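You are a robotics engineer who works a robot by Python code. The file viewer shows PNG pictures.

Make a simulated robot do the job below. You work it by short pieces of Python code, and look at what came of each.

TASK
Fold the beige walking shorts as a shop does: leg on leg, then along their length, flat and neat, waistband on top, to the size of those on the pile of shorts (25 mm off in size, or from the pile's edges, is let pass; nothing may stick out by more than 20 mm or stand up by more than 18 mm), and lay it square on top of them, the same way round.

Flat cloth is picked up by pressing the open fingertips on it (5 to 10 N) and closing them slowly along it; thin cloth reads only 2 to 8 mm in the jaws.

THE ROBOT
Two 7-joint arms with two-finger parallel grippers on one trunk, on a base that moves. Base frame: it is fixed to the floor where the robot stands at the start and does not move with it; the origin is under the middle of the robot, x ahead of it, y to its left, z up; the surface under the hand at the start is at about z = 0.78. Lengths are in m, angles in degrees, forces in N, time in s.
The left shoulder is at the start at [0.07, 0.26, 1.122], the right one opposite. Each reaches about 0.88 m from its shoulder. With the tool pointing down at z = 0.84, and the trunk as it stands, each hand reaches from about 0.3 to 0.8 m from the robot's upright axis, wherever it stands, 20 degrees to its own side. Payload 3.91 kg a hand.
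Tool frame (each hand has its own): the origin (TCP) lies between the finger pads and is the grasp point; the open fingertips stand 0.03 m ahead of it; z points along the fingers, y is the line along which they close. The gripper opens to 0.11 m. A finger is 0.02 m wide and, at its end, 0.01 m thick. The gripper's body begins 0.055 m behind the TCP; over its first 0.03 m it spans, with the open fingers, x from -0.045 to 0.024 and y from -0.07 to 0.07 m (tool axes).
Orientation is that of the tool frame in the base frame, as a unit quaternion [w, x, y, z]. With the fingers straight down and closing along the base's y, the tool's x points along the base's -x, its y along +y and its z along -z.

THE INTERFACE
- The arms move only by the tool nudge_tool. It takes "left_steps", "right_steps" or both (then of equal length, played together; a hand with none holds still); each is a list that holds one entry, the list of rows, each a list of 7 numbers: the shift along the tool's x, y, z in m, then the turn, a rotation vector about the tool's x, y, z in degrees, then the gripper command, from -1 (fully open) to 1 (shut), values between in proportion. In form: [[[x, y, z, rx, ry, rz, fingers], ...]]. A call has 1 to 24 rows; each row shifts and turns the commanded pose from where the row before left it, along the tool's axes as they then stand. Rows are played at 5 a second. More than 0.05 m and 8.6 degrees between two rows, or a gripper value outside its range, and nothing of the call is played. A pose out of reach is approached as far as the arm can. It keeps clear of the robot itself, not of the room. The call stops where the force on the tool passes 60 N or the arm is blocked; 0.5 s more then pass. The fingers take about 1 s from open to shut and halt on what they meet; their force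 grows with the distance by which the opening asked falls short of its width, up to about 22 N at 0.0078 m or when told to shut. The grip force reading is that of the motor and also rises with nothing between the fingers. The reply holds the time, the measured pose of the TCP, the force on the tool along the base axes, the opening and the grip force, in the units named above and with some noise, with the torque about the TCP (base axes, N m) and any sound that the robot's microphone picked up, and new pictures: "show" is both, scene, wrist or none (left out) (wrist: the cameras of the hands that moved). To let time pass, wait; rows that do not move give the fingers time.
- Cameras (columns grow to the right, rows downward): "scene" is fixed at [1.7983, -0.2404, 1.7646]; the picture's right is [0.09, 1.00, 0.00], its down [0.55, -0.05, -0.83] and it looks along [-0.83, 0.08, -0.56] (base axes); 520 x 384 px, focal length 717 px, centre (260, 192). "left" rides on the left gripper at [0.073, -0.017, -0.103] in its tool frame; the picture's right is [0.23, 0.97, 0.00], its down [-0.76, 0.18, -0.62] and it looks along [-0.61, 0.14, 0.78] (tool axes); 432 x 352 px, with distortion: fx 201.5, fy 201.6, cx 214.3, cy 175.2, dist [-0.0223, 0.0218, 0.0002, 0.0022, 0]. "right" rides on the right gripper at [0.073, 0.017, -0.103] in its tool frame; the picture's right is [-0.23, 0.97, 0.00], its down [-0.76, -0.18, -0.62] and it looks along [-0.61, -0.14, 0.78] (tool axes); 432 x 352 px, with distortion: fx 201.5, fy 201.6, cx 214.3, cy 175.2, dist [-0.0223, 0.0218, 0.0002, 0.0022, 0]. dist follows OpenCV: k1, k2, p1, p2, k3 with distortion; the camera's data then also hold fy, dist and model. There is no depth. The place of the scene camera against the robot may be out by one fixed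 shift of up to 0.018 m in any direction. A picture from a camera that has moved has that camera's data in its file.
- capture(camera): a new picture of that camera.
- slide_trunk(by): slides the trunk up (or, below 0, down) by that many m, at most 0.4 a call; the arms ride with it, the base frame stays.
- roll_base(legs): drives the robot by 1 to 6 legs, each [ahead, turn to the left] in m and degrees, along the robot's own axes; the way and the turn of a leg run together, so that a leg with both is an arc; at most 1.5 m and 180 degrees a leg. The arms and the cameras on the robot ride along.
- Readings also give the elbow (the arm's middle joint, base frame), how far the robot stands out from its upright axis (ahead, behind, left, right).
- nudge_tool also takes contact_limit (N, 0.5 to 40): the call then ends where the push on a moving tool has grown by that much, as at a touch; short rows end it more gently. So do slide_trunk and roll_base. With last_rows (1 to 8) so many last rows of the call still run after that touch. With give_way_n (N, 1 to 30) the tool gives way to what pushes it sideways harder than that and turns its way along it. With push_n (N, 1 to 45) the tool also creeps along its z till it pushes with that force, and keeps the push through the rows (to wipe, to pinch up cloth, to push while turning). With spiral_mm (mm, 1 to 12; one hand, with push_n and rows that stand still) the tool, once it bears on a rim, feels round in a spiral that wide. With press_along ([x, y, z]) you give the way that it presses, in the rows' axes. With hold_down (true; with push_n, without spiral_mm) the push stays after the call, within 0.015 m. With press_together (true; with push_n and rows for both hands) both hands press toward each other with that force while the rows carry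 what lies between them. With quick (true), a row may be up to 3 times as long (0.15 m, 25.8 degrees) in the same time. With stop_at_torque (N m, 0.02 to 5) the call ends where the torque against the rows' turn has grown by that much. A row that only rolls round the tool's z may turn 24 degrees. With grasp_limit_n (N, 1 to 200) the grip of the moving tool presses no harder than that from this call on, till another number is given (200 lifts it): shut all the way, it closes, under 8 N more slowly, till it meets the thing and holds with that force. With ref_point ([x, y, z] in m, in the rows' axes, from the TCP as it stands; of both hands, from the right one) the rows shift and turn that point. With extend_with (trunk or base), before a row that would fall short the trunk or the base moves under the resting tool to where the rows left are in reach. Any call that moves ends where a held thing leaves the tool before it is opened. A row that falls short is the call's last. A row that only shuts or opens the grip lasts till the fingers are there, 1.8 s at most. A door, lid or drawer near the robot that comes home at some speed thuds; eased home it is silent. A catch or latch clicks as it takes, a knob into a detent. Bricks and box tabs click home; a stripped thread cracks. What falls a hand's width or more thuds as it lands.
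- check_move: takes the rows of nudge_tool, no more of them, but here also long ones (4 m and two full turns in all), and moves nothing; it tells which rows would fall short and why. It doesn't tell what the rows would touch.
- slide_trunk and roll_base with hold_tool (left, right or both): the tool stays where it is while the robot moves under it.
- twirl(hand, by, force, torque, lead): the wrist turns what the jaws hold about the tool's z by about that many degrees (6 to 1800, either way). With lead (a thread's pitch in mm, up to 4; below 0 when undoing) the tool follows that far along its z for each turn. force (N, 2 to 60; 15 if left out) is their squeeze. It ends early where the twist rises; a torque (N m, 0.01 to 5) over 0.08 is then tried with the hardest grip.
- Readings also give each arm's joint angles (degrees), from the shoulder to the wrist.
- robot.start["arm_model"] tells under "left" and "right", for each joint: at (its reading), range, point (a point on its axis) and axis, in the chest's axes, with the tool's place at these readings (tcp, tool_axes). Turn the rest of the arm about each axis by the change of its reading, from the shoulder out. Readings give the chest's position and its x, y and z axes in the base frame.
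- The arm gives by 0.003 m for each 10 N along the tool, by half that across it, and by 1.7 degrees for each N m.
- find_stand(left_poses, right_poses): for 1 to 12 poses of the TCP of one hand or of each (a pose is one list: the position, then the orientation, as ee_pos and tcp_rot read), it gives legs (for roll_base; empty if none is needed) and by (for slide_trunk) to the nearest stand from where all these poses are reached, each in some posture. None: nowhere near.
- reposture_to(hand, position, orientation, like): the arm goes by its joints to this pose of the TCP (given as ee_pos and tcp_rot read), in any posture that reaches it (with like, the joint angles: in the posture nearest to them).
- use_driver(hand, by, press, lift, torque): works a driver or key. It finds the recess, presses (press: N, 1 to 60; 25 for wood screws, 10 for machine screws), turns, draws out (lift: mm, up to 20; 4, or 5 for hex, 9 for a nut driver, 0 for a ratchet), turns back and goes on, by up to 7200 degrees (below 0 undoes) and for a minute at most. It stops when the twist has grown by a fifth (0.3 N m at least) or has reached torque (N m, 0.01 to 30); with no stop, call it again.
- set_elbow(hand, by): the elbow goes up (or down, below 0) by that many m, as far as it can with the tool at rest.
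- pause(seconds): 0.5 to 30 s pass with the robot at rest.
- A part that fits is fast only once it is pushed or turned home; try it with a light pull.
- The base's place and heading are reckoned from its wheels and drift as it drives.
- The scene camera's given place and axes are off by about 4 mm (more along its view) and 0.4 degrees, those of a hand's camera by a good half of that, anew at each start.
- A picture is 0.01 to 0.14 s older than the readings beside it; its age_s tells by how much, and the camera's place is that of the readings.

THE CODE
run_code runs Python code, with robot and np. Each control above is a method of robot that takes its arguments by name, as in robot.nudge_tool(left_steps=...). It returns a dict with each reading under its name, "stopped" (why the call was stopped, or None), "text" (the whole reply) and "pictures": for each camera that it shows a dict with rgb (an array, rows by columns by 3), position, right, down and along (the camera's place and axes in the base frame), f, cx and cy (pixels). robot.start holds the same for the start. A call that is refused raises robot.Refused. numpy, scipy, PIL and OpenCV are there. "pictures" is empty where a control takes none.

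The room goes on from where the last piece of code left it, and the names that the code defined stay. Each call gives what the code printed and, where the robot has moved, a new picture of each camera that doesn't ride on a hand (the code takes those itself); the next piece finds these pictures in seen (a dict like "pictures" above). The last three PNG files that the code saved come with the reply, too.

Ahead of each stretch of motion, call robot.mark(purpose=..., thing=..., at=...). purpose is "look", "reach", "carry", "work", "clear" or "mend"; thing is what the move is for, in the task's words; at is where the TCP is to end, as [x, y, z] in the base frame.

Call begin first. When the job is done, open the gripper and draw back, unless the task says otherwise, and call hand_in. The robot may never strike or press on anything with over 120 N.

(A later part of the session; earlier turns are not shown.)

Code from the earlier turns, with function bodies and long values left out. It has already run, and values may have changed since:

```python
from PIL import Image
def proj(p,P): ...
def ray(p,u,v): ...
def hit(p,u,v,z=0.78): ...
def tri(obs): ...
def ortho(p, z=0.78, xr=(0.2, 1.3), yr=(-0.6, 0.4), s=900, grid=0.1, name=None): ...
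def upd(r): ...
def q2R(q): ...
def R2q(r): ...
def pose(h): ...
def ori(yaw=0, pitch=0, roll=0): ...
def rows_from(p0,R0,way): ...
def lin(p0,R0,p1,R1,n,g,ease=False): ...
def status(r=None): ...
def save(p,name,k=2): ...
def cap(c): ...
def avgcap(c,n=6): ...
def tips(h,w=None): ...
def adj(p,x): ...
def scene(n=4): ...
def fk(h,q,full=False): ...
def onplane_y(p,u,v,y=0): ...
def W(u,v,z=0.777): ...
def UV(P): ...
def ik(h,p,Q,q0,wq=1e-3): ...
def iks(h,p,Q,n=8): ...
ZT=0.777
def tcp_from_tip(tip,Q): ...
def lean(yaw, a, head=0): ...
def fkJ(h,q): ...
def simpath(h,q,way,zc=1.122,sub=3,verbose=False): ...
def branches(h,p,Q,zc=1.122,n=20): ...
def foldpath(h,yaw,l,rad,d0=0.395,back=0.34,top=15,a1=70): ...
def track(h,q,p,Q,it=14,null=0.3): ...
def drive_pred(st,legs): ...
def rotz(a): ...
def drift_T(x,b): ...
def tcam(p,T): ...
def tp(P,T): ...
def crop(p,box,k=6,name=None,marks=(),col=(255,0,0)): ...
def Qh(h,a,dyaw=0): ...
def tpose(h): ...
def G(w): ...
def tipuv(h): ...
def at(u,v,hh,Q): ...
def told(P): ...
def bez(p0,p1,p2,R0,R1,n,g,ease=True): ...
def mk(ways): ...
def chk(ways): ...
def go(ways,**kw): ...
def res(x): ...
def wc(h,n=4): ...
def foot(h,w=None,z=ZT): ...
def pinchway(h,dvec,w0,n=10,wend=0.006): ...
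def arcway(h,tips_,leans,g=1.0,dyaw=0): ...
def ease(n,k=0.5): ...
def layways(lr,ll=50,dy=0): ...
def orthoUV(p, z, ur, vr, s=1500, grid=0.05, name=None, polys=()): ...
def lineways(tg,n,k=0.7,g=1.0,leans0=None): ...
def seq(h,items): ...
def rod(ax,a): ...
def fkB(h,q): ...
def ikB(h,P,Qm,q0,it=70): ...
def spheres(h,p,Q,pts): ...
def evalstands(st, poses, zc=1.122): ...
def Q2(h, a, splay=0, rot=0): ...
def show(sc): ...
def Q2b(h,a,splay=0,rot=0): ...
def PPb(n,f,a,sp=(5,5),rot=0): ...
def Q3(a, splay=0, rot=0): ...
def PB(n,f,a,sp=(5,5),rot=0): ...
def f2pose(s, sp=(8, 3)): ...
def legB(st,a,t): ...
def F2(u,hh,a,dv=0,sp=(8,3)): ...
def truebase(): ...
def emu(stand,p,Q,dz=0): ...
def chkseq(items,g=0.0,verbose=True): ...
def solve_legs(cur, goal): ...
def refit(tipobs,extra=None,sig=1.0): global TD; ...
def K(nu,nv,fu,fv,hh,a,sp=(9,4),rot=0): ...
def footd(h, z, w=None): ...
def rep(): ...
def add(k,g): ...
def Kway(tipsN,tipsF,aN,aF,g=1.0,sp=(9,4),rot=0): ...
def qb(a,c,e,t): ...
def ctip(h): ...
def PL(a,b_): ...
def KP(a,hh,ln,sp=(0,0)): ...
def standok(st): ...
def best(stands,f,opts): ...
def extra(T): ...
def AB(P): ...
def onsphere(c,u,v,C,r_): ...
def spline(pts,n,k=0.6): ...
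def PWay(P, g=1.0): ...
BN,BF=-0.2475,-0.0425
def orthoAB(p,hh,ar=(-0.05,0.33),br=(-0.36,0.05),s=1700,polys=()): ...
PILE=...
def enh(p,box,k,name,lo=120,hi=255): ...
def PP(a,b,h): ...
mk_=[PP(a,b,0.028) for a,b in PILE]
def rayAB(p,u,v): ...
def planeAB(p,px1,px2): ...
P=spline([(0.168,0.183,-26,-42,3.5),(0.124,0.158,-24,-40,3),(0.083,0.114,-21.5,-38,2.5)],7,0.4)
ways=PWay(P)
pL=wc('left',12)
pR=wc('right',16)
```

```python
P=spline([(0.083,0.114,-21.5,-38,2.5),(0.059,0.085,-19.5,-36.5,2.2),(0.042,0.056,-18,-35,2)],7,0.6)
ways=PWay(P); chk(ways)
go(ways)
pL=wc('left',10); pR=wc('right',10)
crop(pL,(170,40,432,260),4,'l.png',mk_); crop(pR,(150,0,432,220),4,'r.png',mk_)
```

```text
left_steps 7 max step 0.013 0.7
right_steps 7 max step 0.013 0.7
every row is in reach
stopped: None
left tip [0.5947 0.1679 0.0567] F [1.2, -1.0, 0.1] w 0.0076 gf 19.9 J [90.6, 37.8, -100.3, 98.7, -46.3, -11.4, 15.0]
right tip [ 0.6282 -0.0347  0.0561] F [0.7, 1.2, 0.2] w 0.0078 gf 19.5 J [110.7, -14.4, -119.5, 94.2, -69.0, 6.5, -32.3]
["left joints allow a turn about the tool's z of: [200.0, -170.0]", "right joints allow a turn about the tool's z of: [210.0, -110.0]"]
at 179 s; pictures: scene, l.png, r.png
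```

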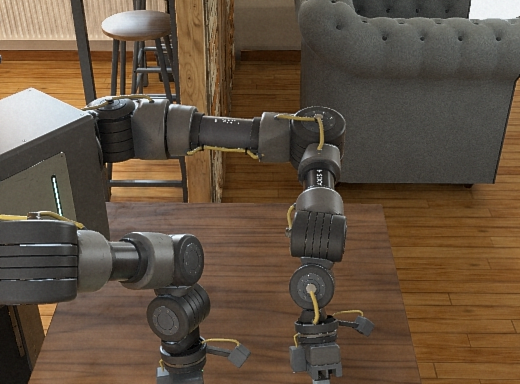

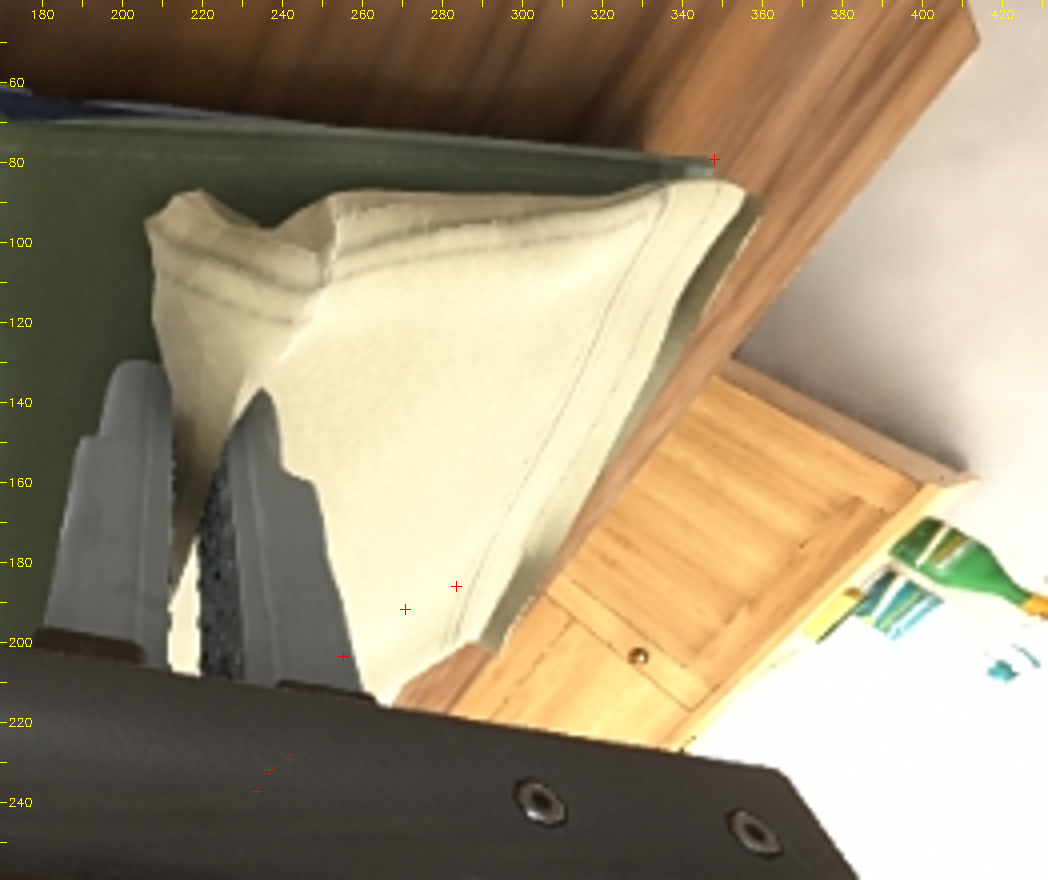

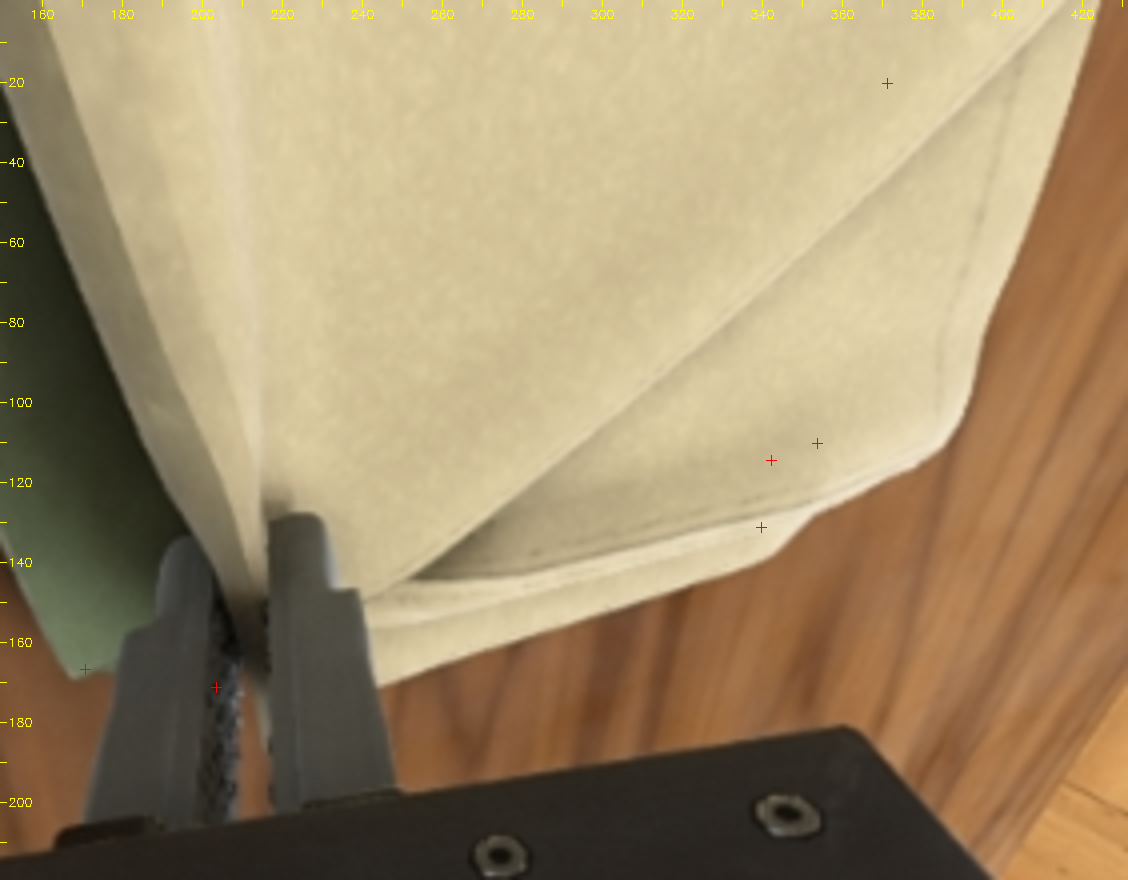

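```python
print(AB(pL['position']),AB(pR['position']))
for px in [(348,84),(356,88),(360,93),(335,140),(312,172),(294,203),(288,200),(280,86),(252,87),(220,87)]:
    print(px,[np.round(AB(hit(pL,px[0],px[1],ZT+h)),3) for h in(0.03,0.04,0.05,0.06)])
for px in [(424,2),(410,45),(396,82),(387,110),(352,128),(341,139),(246,171)]:
    print(px,[np.round(AB(hit(pR,px[0],px[1],ZT+h)),3) for h in(0.028,0.04,0.05)])
im=np.hstack([orthoAB(pL,0.045,polys=[PILE]),orthoAB(pR,0.04,polys=[PILE])]); Image.fromarray(im).save('o.png')
enh(pL,(250,70,380,220),7,'l.png',120,255)
```

```text
[-0.04851108  0.02997483  0.1552    ] [ 0.01590441 -0.18054066  0.1898    ]
(348, 84) [array([0.271, 0.001, 0.03 ]), array([0.245, 0.003, 0.04 ]), array([0.22 , 0.006, 0.05 ]), array([0.194, 0.008, 0.06 ])]
(356, 88) [array([ 0.304, -0.003,  0.03 ]), array([ 0.276, -0.001,  0.04 ]), array([0.248, 0.002, 0.05 ]), array([0.219, 0.005, 0.06 ])]
(360, 93) [array([ 0.33, -0.01,  0.03]), array([ 0.3  , -0.007,  0.04 ]), array([ 0.269, -0.003,  0.05 ]), array([ 0.239, -0.   ,  0.06 ])]
(335, 140) [array([ 0.36 , -0.097,  0.03 ]), array([ 0.327, -0.086,  0.04 ]), array([ 0.295, -0.076,  0.05 ]), array([ 0.262, -0.066,  0.06 ])]
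(312, 172) [array([ 0.354, -0.173,  0.03 ]), array([ 0.322, -0.157,  0.04 ]), array([ 0.29 , -0.141,  0.05 ]), array([ 0.257, -0.124,  0.06 ])]
(294, 203) [array([ 0.374, -0.277,  0.03 ]), array([ 0.34 , -0.253,  0.04 ]), array([ 0.306, -0.228,  0.05 ]), array([ 0.272, -0.204,  0.06 ])]
(288, 200) [array([ 0.325, -0.247,  0.03 ]), array([ 0.295, -0.225,  0.04 ]), array([ 0.266, -0.203,  0.05 ]), array([ 0.236, -0.18 ,  0.06 ])]
(280, 86) [array([ 0.129, -0.007,  0.03 ]), array([ 0.115, -0.004,  0.04 ]), array([ 0.1  , -0.001,  0.05 ]), array([0.086, 0.002, 0.06 ])]
(252, 87) [array([ 0.091, -0.01 ,  0.03 ]), array([ 0.08 , -0.007,  0.04 ]), array([ 0.069, -0.003,  0.05 ]), array([ 0.058, -0.   ,  0.06 ])]
(220, 87) [array([ 0.056, -0.011,  0.03 ]), array([ 0.048, -0.008,  0.04 ]), array([ 0.04 , -0.005,  0.05 ]), array([ 0.031, -0.001,  0.06 ])]
(424, 2) [array([ 0.249, -0.208,  0.028]), array([ 0.231, -0.206,  0.04 ]), array([ 0.217, -0.204,  0.05 ])]
(410, 45) [array([ 0.25 , -0.237,  0.028]), array([ 0.232, -0.233,  0.04 ]), array([ 0.218, -0.23 ,  0.05 ])]
(396, 82) [array([ 0.247, -0.269,  0.028]), array([ 0.23 , -0.262,  0.04 ]), array([ 0.216, -0.257,  0.05 ])]
(387, 110) [array([ 0.246, -0.298,  0.028]), array([ 0.229, -0.289,  0.04 ]), array([ 0.215, -0.282,  0.05 ])]
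(352, 128) [array([ 0.202, -0.304,  0.028]), array([ 0.188, -0.295,  0.04 ]), array([ 0.177, -0.287,  0.05 ])]
(341, 139) [array([ 0.189, -0.313,  0.028]), array([ 0.176, -0.303,  0.04 ]), array([ 0.166, -0.295,  0.05 ])]
(246, 171) [array([ 0.072, -0.306,  0.028]), array([ 0.068, -0.297,  0.04 ]), array([ 0.065, -0.289,  0.05 ])]
at 179 s; pictures: o.png, l.png
```

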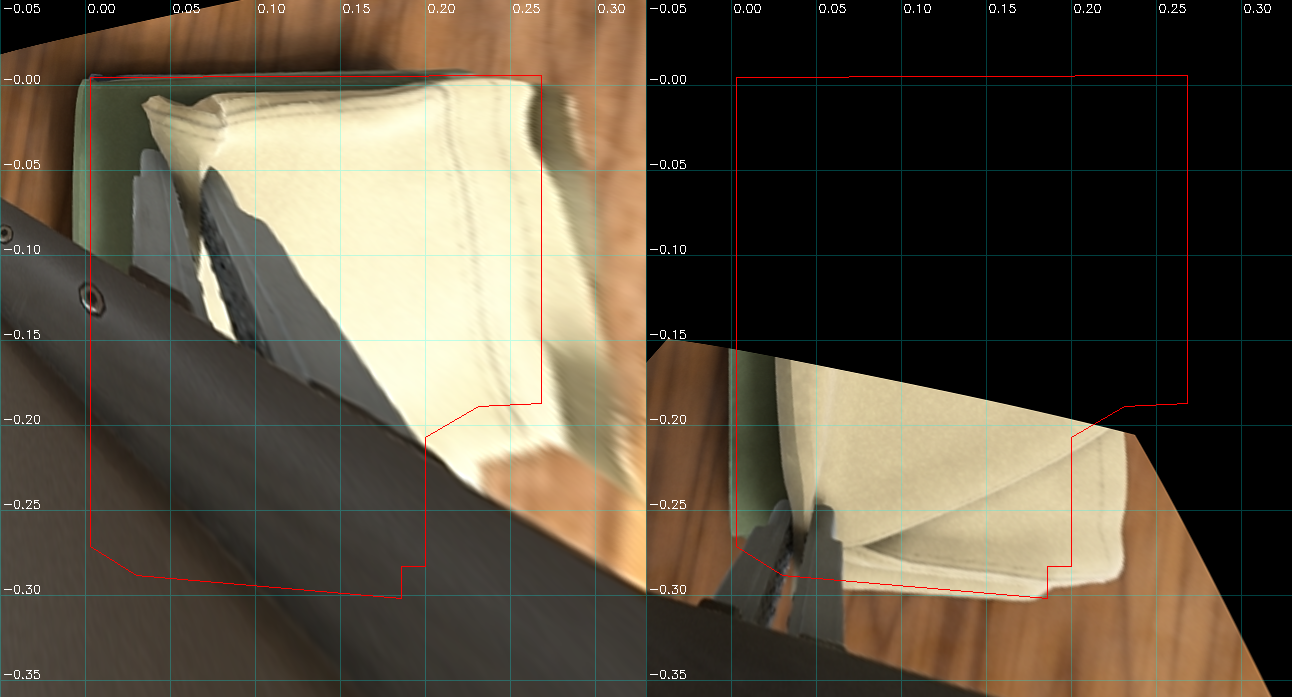

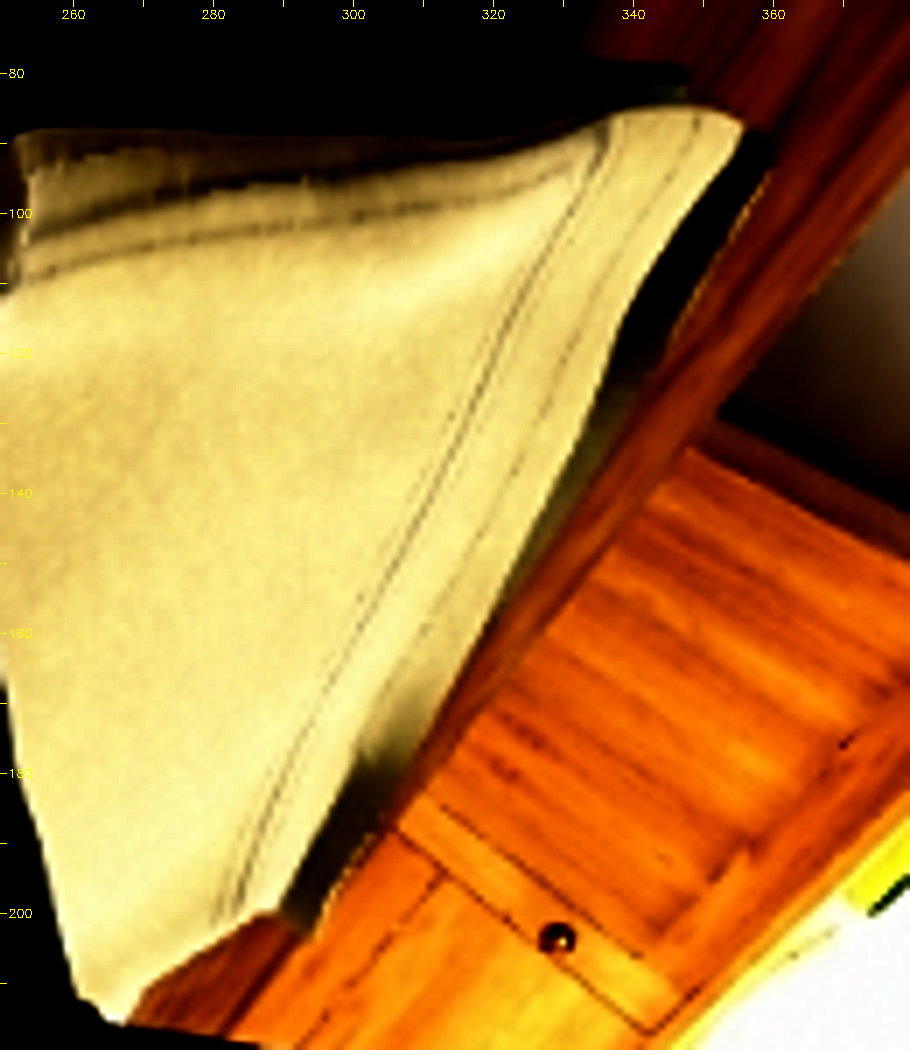

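```python
P=np.vstack([[(0.042,0.056,-18,-35,2)],spline([(0.042,0.056,-18,-35,2),(0.022,0.067,-16,-35,2),(0.0,0.088,-13,-34,2),(-0.012,0.115,-11,-32,2)],8,0.5)])
g=[G(0.032)]*5+[G(0.036),G(0.045),G(0.055),G(0.065)]
ways=PWay(P,g); chk(ways)
k=mk(ways); print(np.round(k['left_steps'][0][:2],4)); print(np.round(k['right_steps'][0][:2],4))
```

```text
left_steps 9 max step 0.013 0.7
right_steps 9 max step 0.013 1.3
every row is in reach
[[ 1.000e-04 -6.000e-04  4.000e-04 -5.500e-03  2.900e-02  2.899e-01
   4.182e-01]
 [-0.000e+00 -3.200e-03 -5.900e-03 -3.420e-02  0.000e+00 -0.000e+00
   4.182e-01]]
[[ 3.000e-04 -2.000e-04  0.000e+00  1.853e-01  1.379e-01  6.530e-02
   4.182e-01]
 [ 2.000e-04 -4.500e-03 -4.700e-03  5.642e-01  0.000e+00  1.970e-02
   4.182e-01]]
at 179 s; pictures: scene
```

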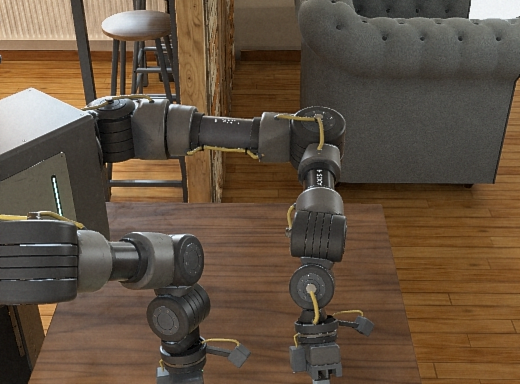

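```python
k=mk(ways)
for h in('left_steps','right_steps'):
    R_=np.array(k[h][0]); R_[1,:6]+=R_[0,:6]; R_[0,:6]=0; k[h]=[R_.tolist()]
uv=PL(-0.012,BN)
robot.mark(purpose='clear',thing='folded beige walking shorts on the pile',at=told(W(uv[0],uv[1],ZT+0.115+0.029)))
r=upd(robot.nudge_tool(**k)); print(r['stopped']); rep()
pL=wc('left',10); pR=wc('right',10); pL1,pR1=pL,pR
crop(pL,(120,0,432,260),4,'l.png',mk_); crop(pR,(120,0,432,220),4,'r.png',mk_)
im=np.hstack([orthoAB(pL,0.045,polys=[PILE]),orthoAB(pR,0.04,polys=[PILE])]); Image.fromarray(im).save('o.png')
```

```text
None
left [0.5408 0.1583 0.1149] F [ 0.  -0.9 -0.2] tq about v -0.01 about u 0.1 w 0.0648 gf 0.0 [99.2, 43.9, -99.4, 108.5, -55.5, -6.7, 21.6]
right [ 0.5752 -0.0433  0.1148] F [0.1 0.6 0.3] tq about v 0.0 about u -0.07 w 0.0648 gf 0.0 [116.3, -12.9, -110.3, 97.0, -69.8, 15.0, -29.9]
at 182 s; pictures: scene, l.png, r.png, o.png
```

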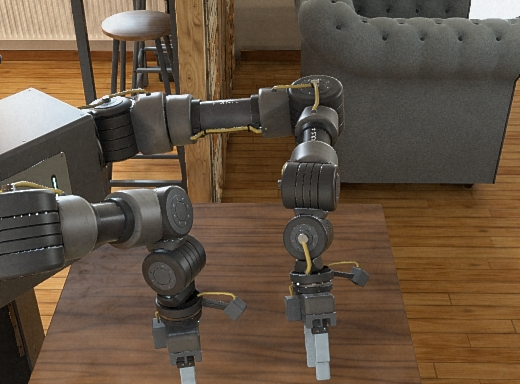

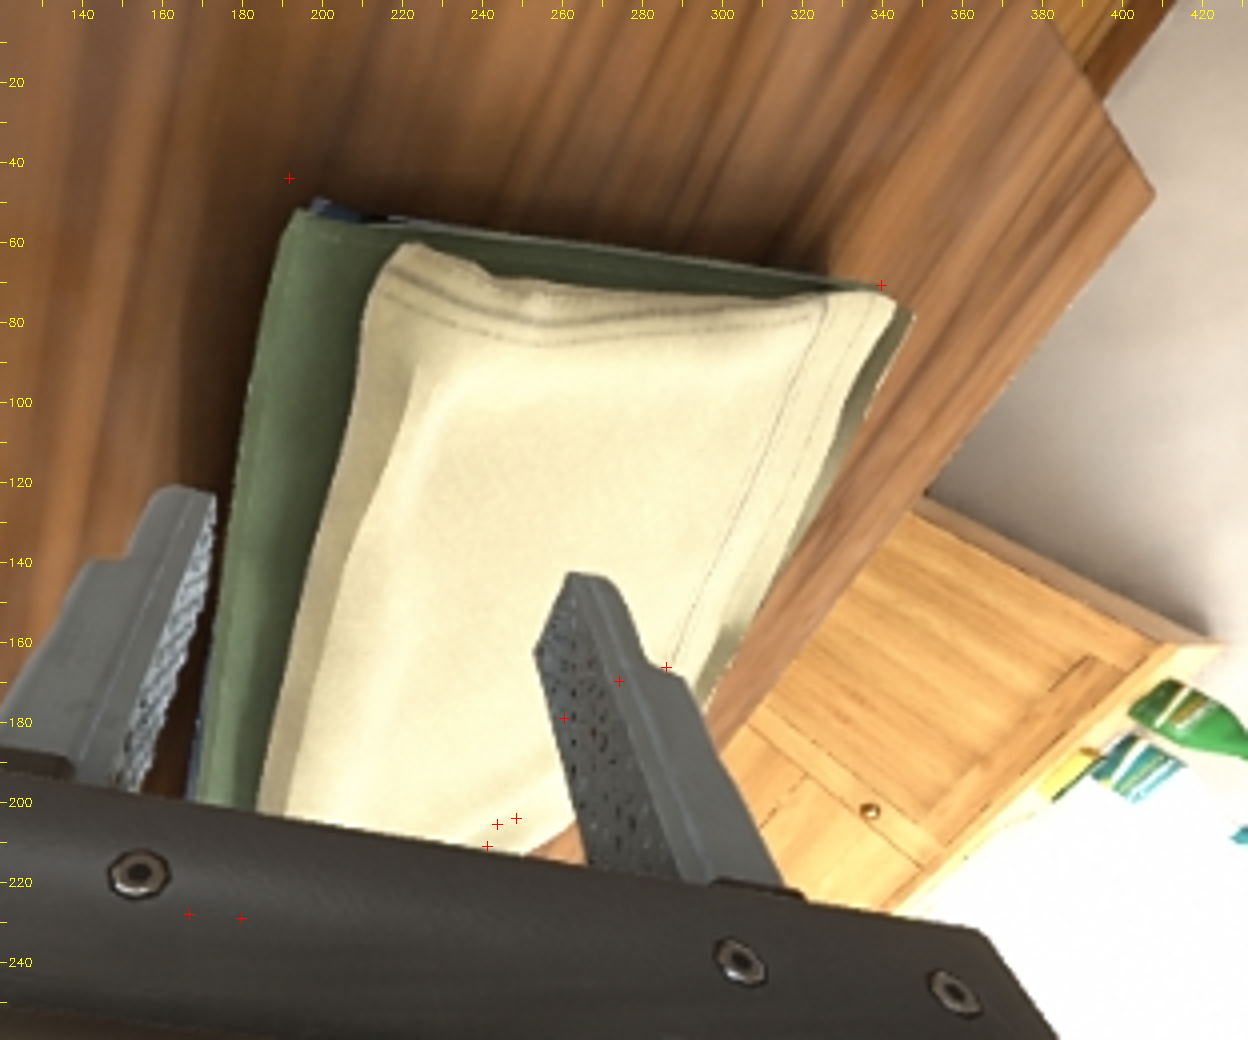

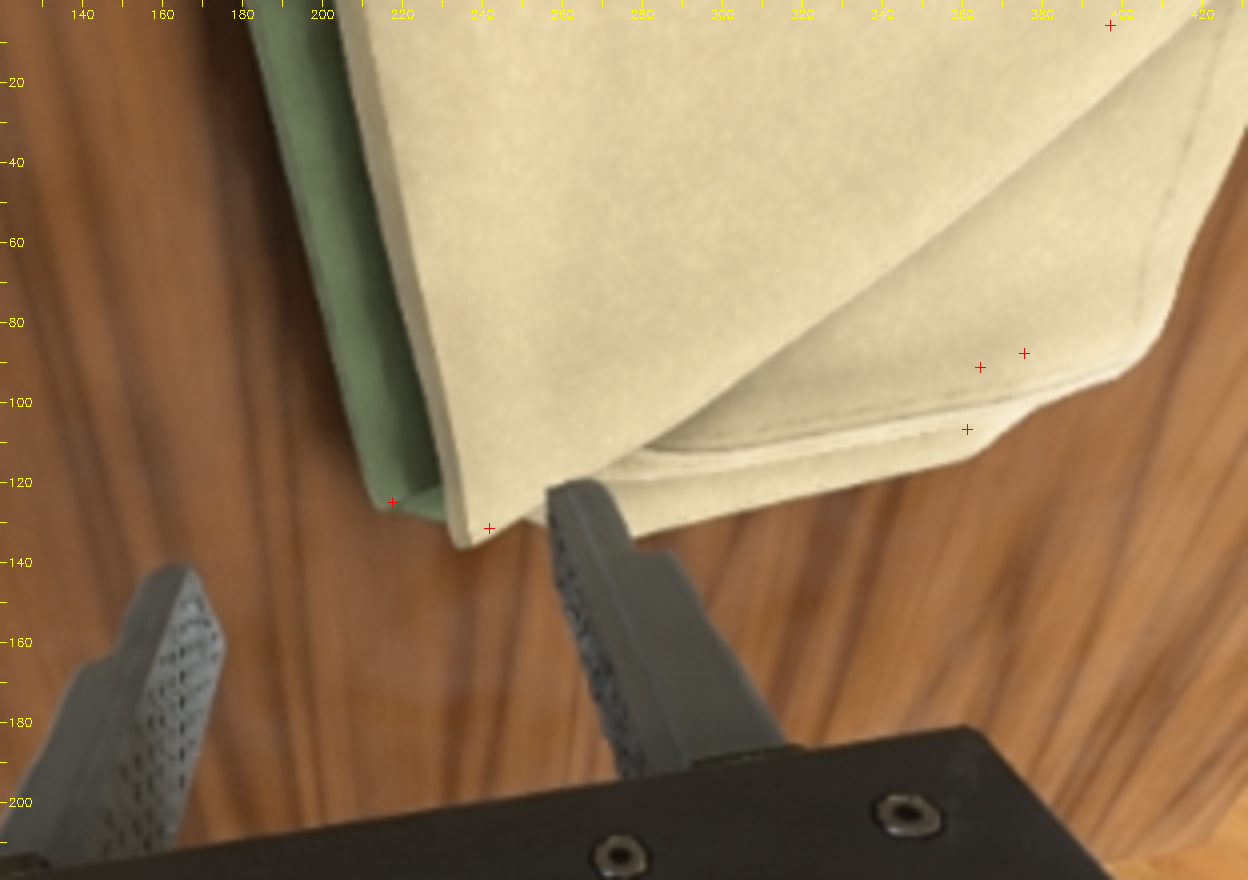

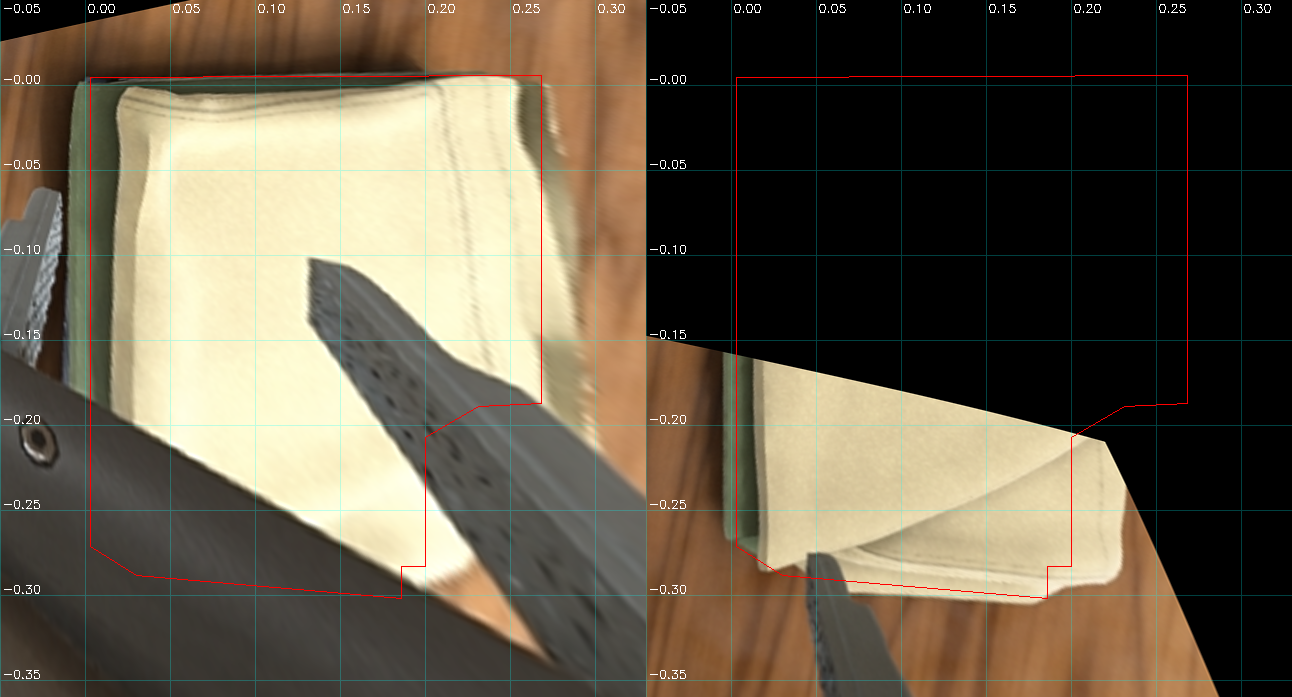

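```python
def way2(Nab,Fab,lN,lF,g,spN,spF):
    N_=[np.r_[PL(p[0],p[1]),p[2]] for p in Nab]; F_=[np.r_[PL(p[0],p[1]),p[2]] for p in Fab]
    return Kway(N_,F_,lN,lF,g,np.c_[spN,spF],9.4)
n=10; e=ease(n,0.6)
def bz(p0,p1,p2): p0,p1,p2=map(np.array,(p0,p1,p2)); return [(1-t)**2*p0+2*t*(1-t)*p1+t*t*p2 for t in e]
Nab=bz((-0.012,BN,0.115),(0.03,BN,0.2),(0.25,-0.235,0.2)); Fab=bz((-0.012,BF,0.115),(0.03,BF,0.22),(0.21,-0.035,0.22))
ways=way2(Nab,Fab,-11+e*3,-32+e*10,[G(0.065+0.045*min(1,t*1.5)) for t in e],2+0*e,0*e)
chk(ways)
```

```text
left_steps 10 max step 0.036 1.3
right_steps 10 max step 0.042 0.4
every row is in reach
at 182 s; pictures: scene
```

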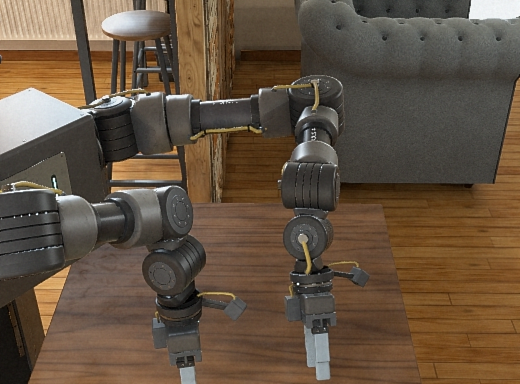

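```python
uv=PL(0.25,-0.235)
robot.mark(purpose='look',thing='folded beige walking shorts on the pile: check edges and height',at=told(W(uv[0],uv[1],ZT+0.2+0.03)))
go(ways)
pL=wc('left',12); pR=wc('right',12); pL2,pR2=pL,pR
print(AB(pL['position']),AB(pR['position']))
crop(pL,(40,0,340,230),4,'l.png',mk_); crop(pR,(0,0,330,210),4,'r.png',mk_)
im=np.hstack([orthoAB(pL,0.045,polys=[PILE]),orthoAB(pR,0.04,polys=[PILE])]); Image.fromarray(im).save('o.png')
```

```text
stopped: None
left tip [0.7597 0.2041 0.2194] F [-0.3, -0.7, -0.2] w 0.1099 gf 0.1 J [106.9, -12.1, -138.9, 19.3, -52.8, 55.6, 12.9]
right tip [0.831  0.0112 0.1994] F [-0.1, 0.6, 0.4] w 0.1077 gf 0.1 J [119.2, -1.7, -131.2, 60.6, -67.2, 37.4, -77.1]
["left joints allow a turn about the tool's z of: [200.0, -160.0]", "right joints allow a turn about the tool's z of: [260.0, -110.0]"]
[0.1453866  0.03870462 0.336     ] [ 0.24817803 -0.16812742  0.3353    ]
at 185 s; pictures: scene, l.png, r.png, o.png
```

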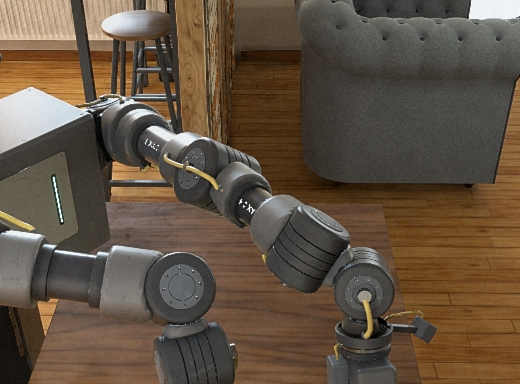

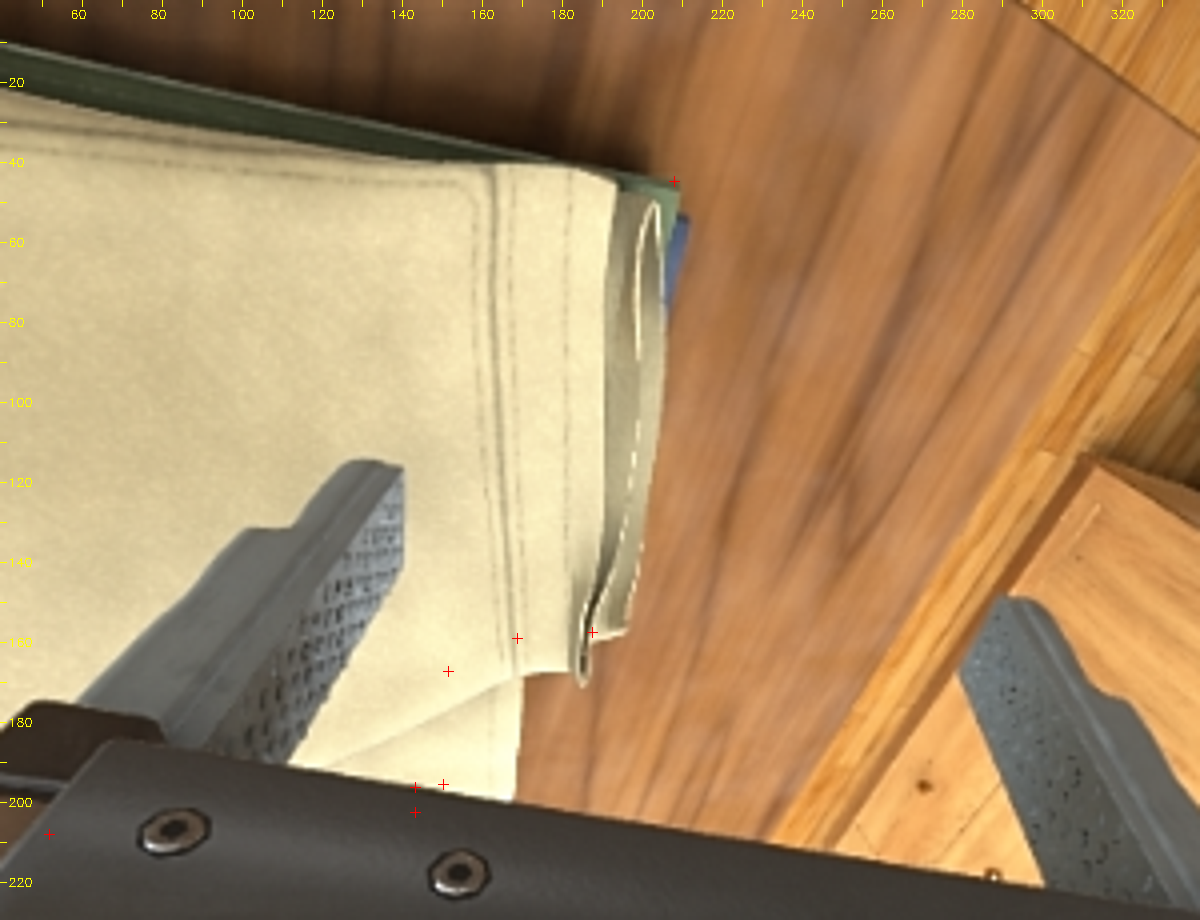

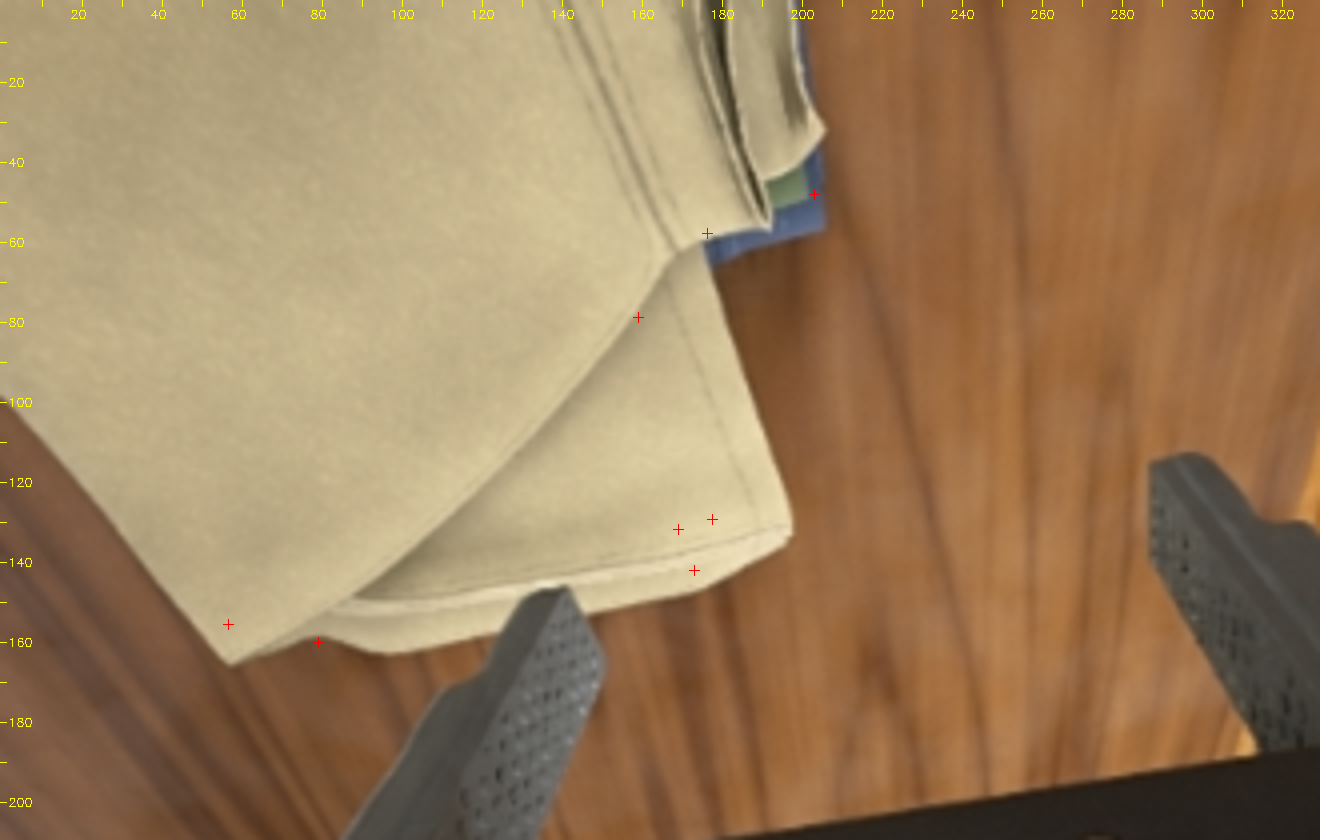

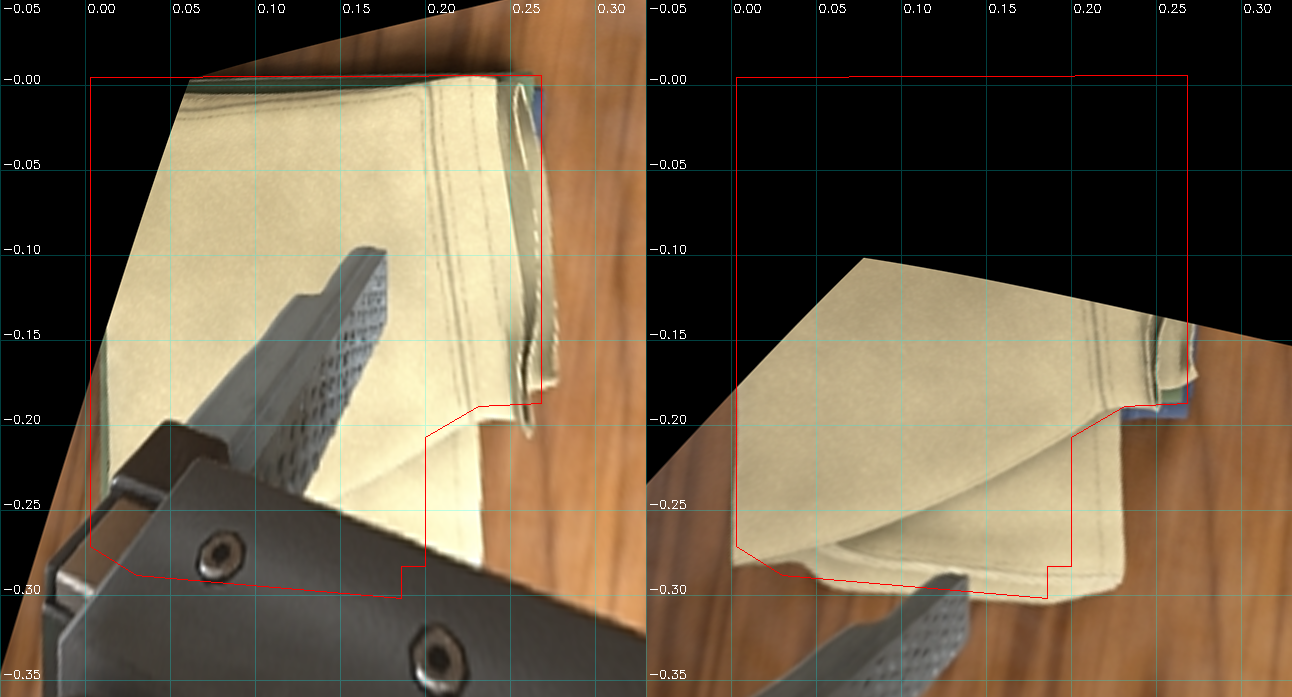

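```python
a_=crop(pL2,(150,120,220,185),10); b_=crop(pR2,(150,0,220,65),10)
Image.fromarray(np.hstack([a_,b_])).save('l.png')
a_=crop(pL2,(150,25,220,95),10); b_=crop(pL1,(300,55,370,125),10)
Image.fromarray(np.hstack([a_,b_])).save('r.png')
a_=crop(pR2,(30,115,100,175),10); b_=crop(pR1,(200,90,270,150),10)
Image.fromarray(np.hstack([a_,b_])).save('o.png')
```

```text
at 185 s; pictures: l.png, r.png, o.png
```

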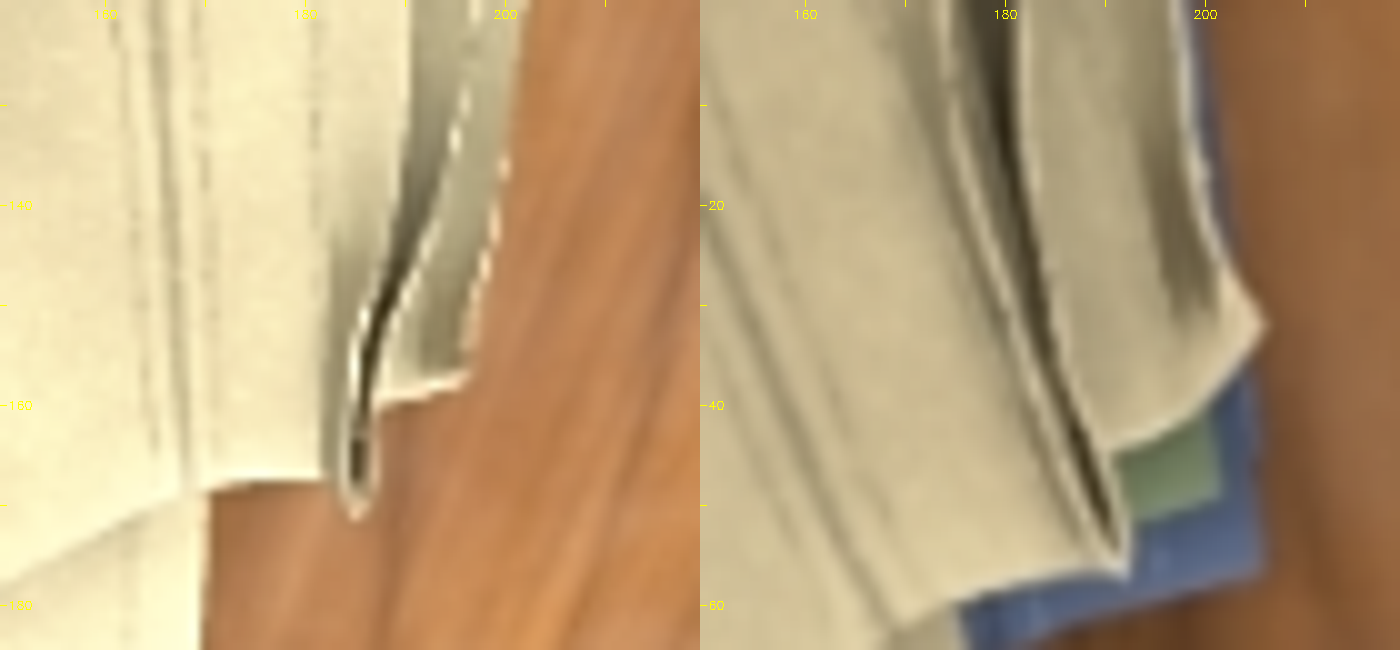

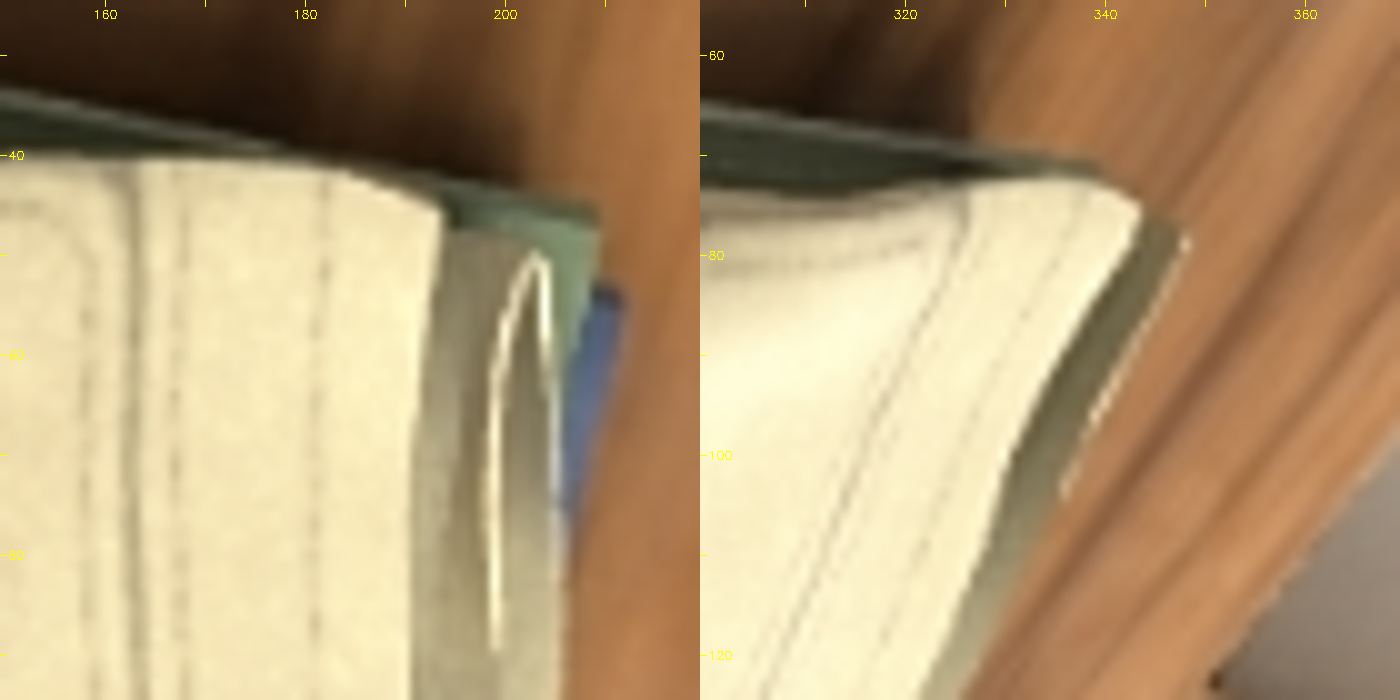

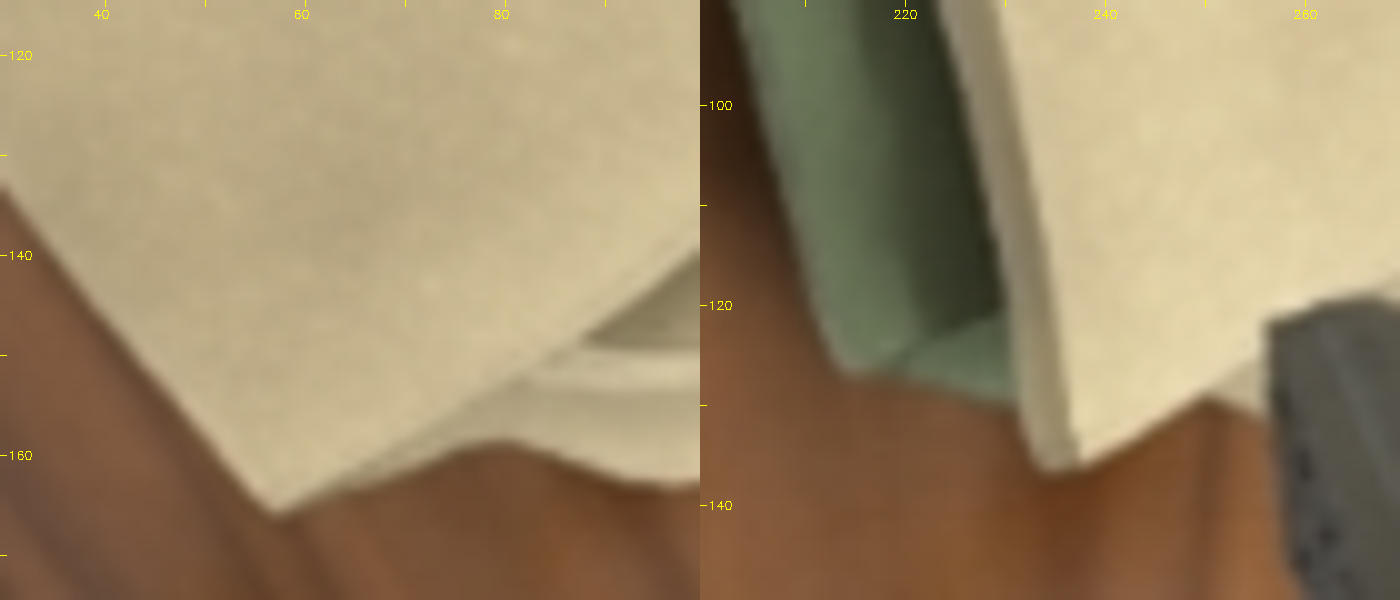

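```python
def T(name,obs):
    X,res=tri(obs); print(f'{name:34s}',np.round(AB(X),4),res)
T('top leg waist corner rim',[(pL2,185,171),(pR2,192,57)])
T('band base at side',[(pL2,182,167),(pR2,187,56.5)])
T('band seam at side',[(pL2,168,168.5),(pR2,168.5,62)])
T('lower leg waist corner',[(pL2,196.3,157.2),(pR2,206,32)])
T('spine top corner',[(pL2,193.8,45.3),(pL1,343.5,75.3)])
T('spine inner rim',[(pL2,203.3,49.8),(pL1,348,78)])
T('spine single stitch',[(pL2,182.5,42),(pL1,338,73)])
T('spine seam',[(pL2,162,42),(pL1,326,74.5)])
T('green corner',[(pL2,209,45.3),(pL1,339.5,71)])
T('fold outer corner',[(pR2,57,166),(pR1,237.5,136.3)])
T('fold outer corner b',[(pR2,57,166),(pR1,234,136.5)])
T('notch',[(pR2,79,158.7),(pR1,250,129.3)])
T('hem corner',[(pR2,197.5,132),(pR1,408,86)])
T('junction',[(pR2,87,149),(pR1,281,111)])
```

```text
top leg waist corner rim           [ 0.2516 -0.1895  0.0658] [array([-0.5,  0.2]), array([ 0.7, -0.7])]
band base at side                  [ 0.2471 -0.1878  0.0567] [array([-1.1,  0.5]), array([ 1.3, -1.4])]
band seam at side                  [ 0.2227 -0.1885  0.057 ] [array([-0.4,  0.2]), array([ 0.4, -0.5])]
lower leg waist corner             [ 0.2748 -0.1705  0.0506] [array([-0.6,  0.2]), array([ 0.7, -0.8])]
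spine top corner                   [0.24   0.0044 0.051 ] [array([-0. ,  0.1]), array([ 0. , -0.1])]
spine inner rim                    [0.2527 0.0021 0.0529] [array([ 0., -0.]), array([-0.,  0.])]
spine single stitch                [0.2256 0.0055 0.0492] [array([ 0. , -0.2]), array([-0.1,  0.2])]
spine seam                         [0.2012 0.0009 0.0476] [array([ 0. , -0.4]), array([-0.1,  0.3])]
green corner                       [0.27   0.0055 0.0264] [array([ 0. , -0.1]), array([-0.,  0.])]
fold outer corner                  [ 0.0174 -0.276   0.0593] [array([0.1, 0.4]), array([-0.1, -0.5])]
fold outer corner b                [ 0.0144 -0.2772  0.0556] [array([0.1, 0.2]), array([-0.1, -0.3])]
notch                              [ 0.0376 -0.2828  0.0374] [array([0.2, 0.4]), array([-0.1, -0.5])]
hem corner                         [ 0.2301 -0.2892  0.0397] [array([-0.3, -1.2]), array([-0. ,  1.7])]
junction                           [ 0.0687 -0.2654  0.0534] [array([0.1, 0.2]), array([-0.1, -0.3])]
at 185 s; pictures: none, as the robot has not moved
```

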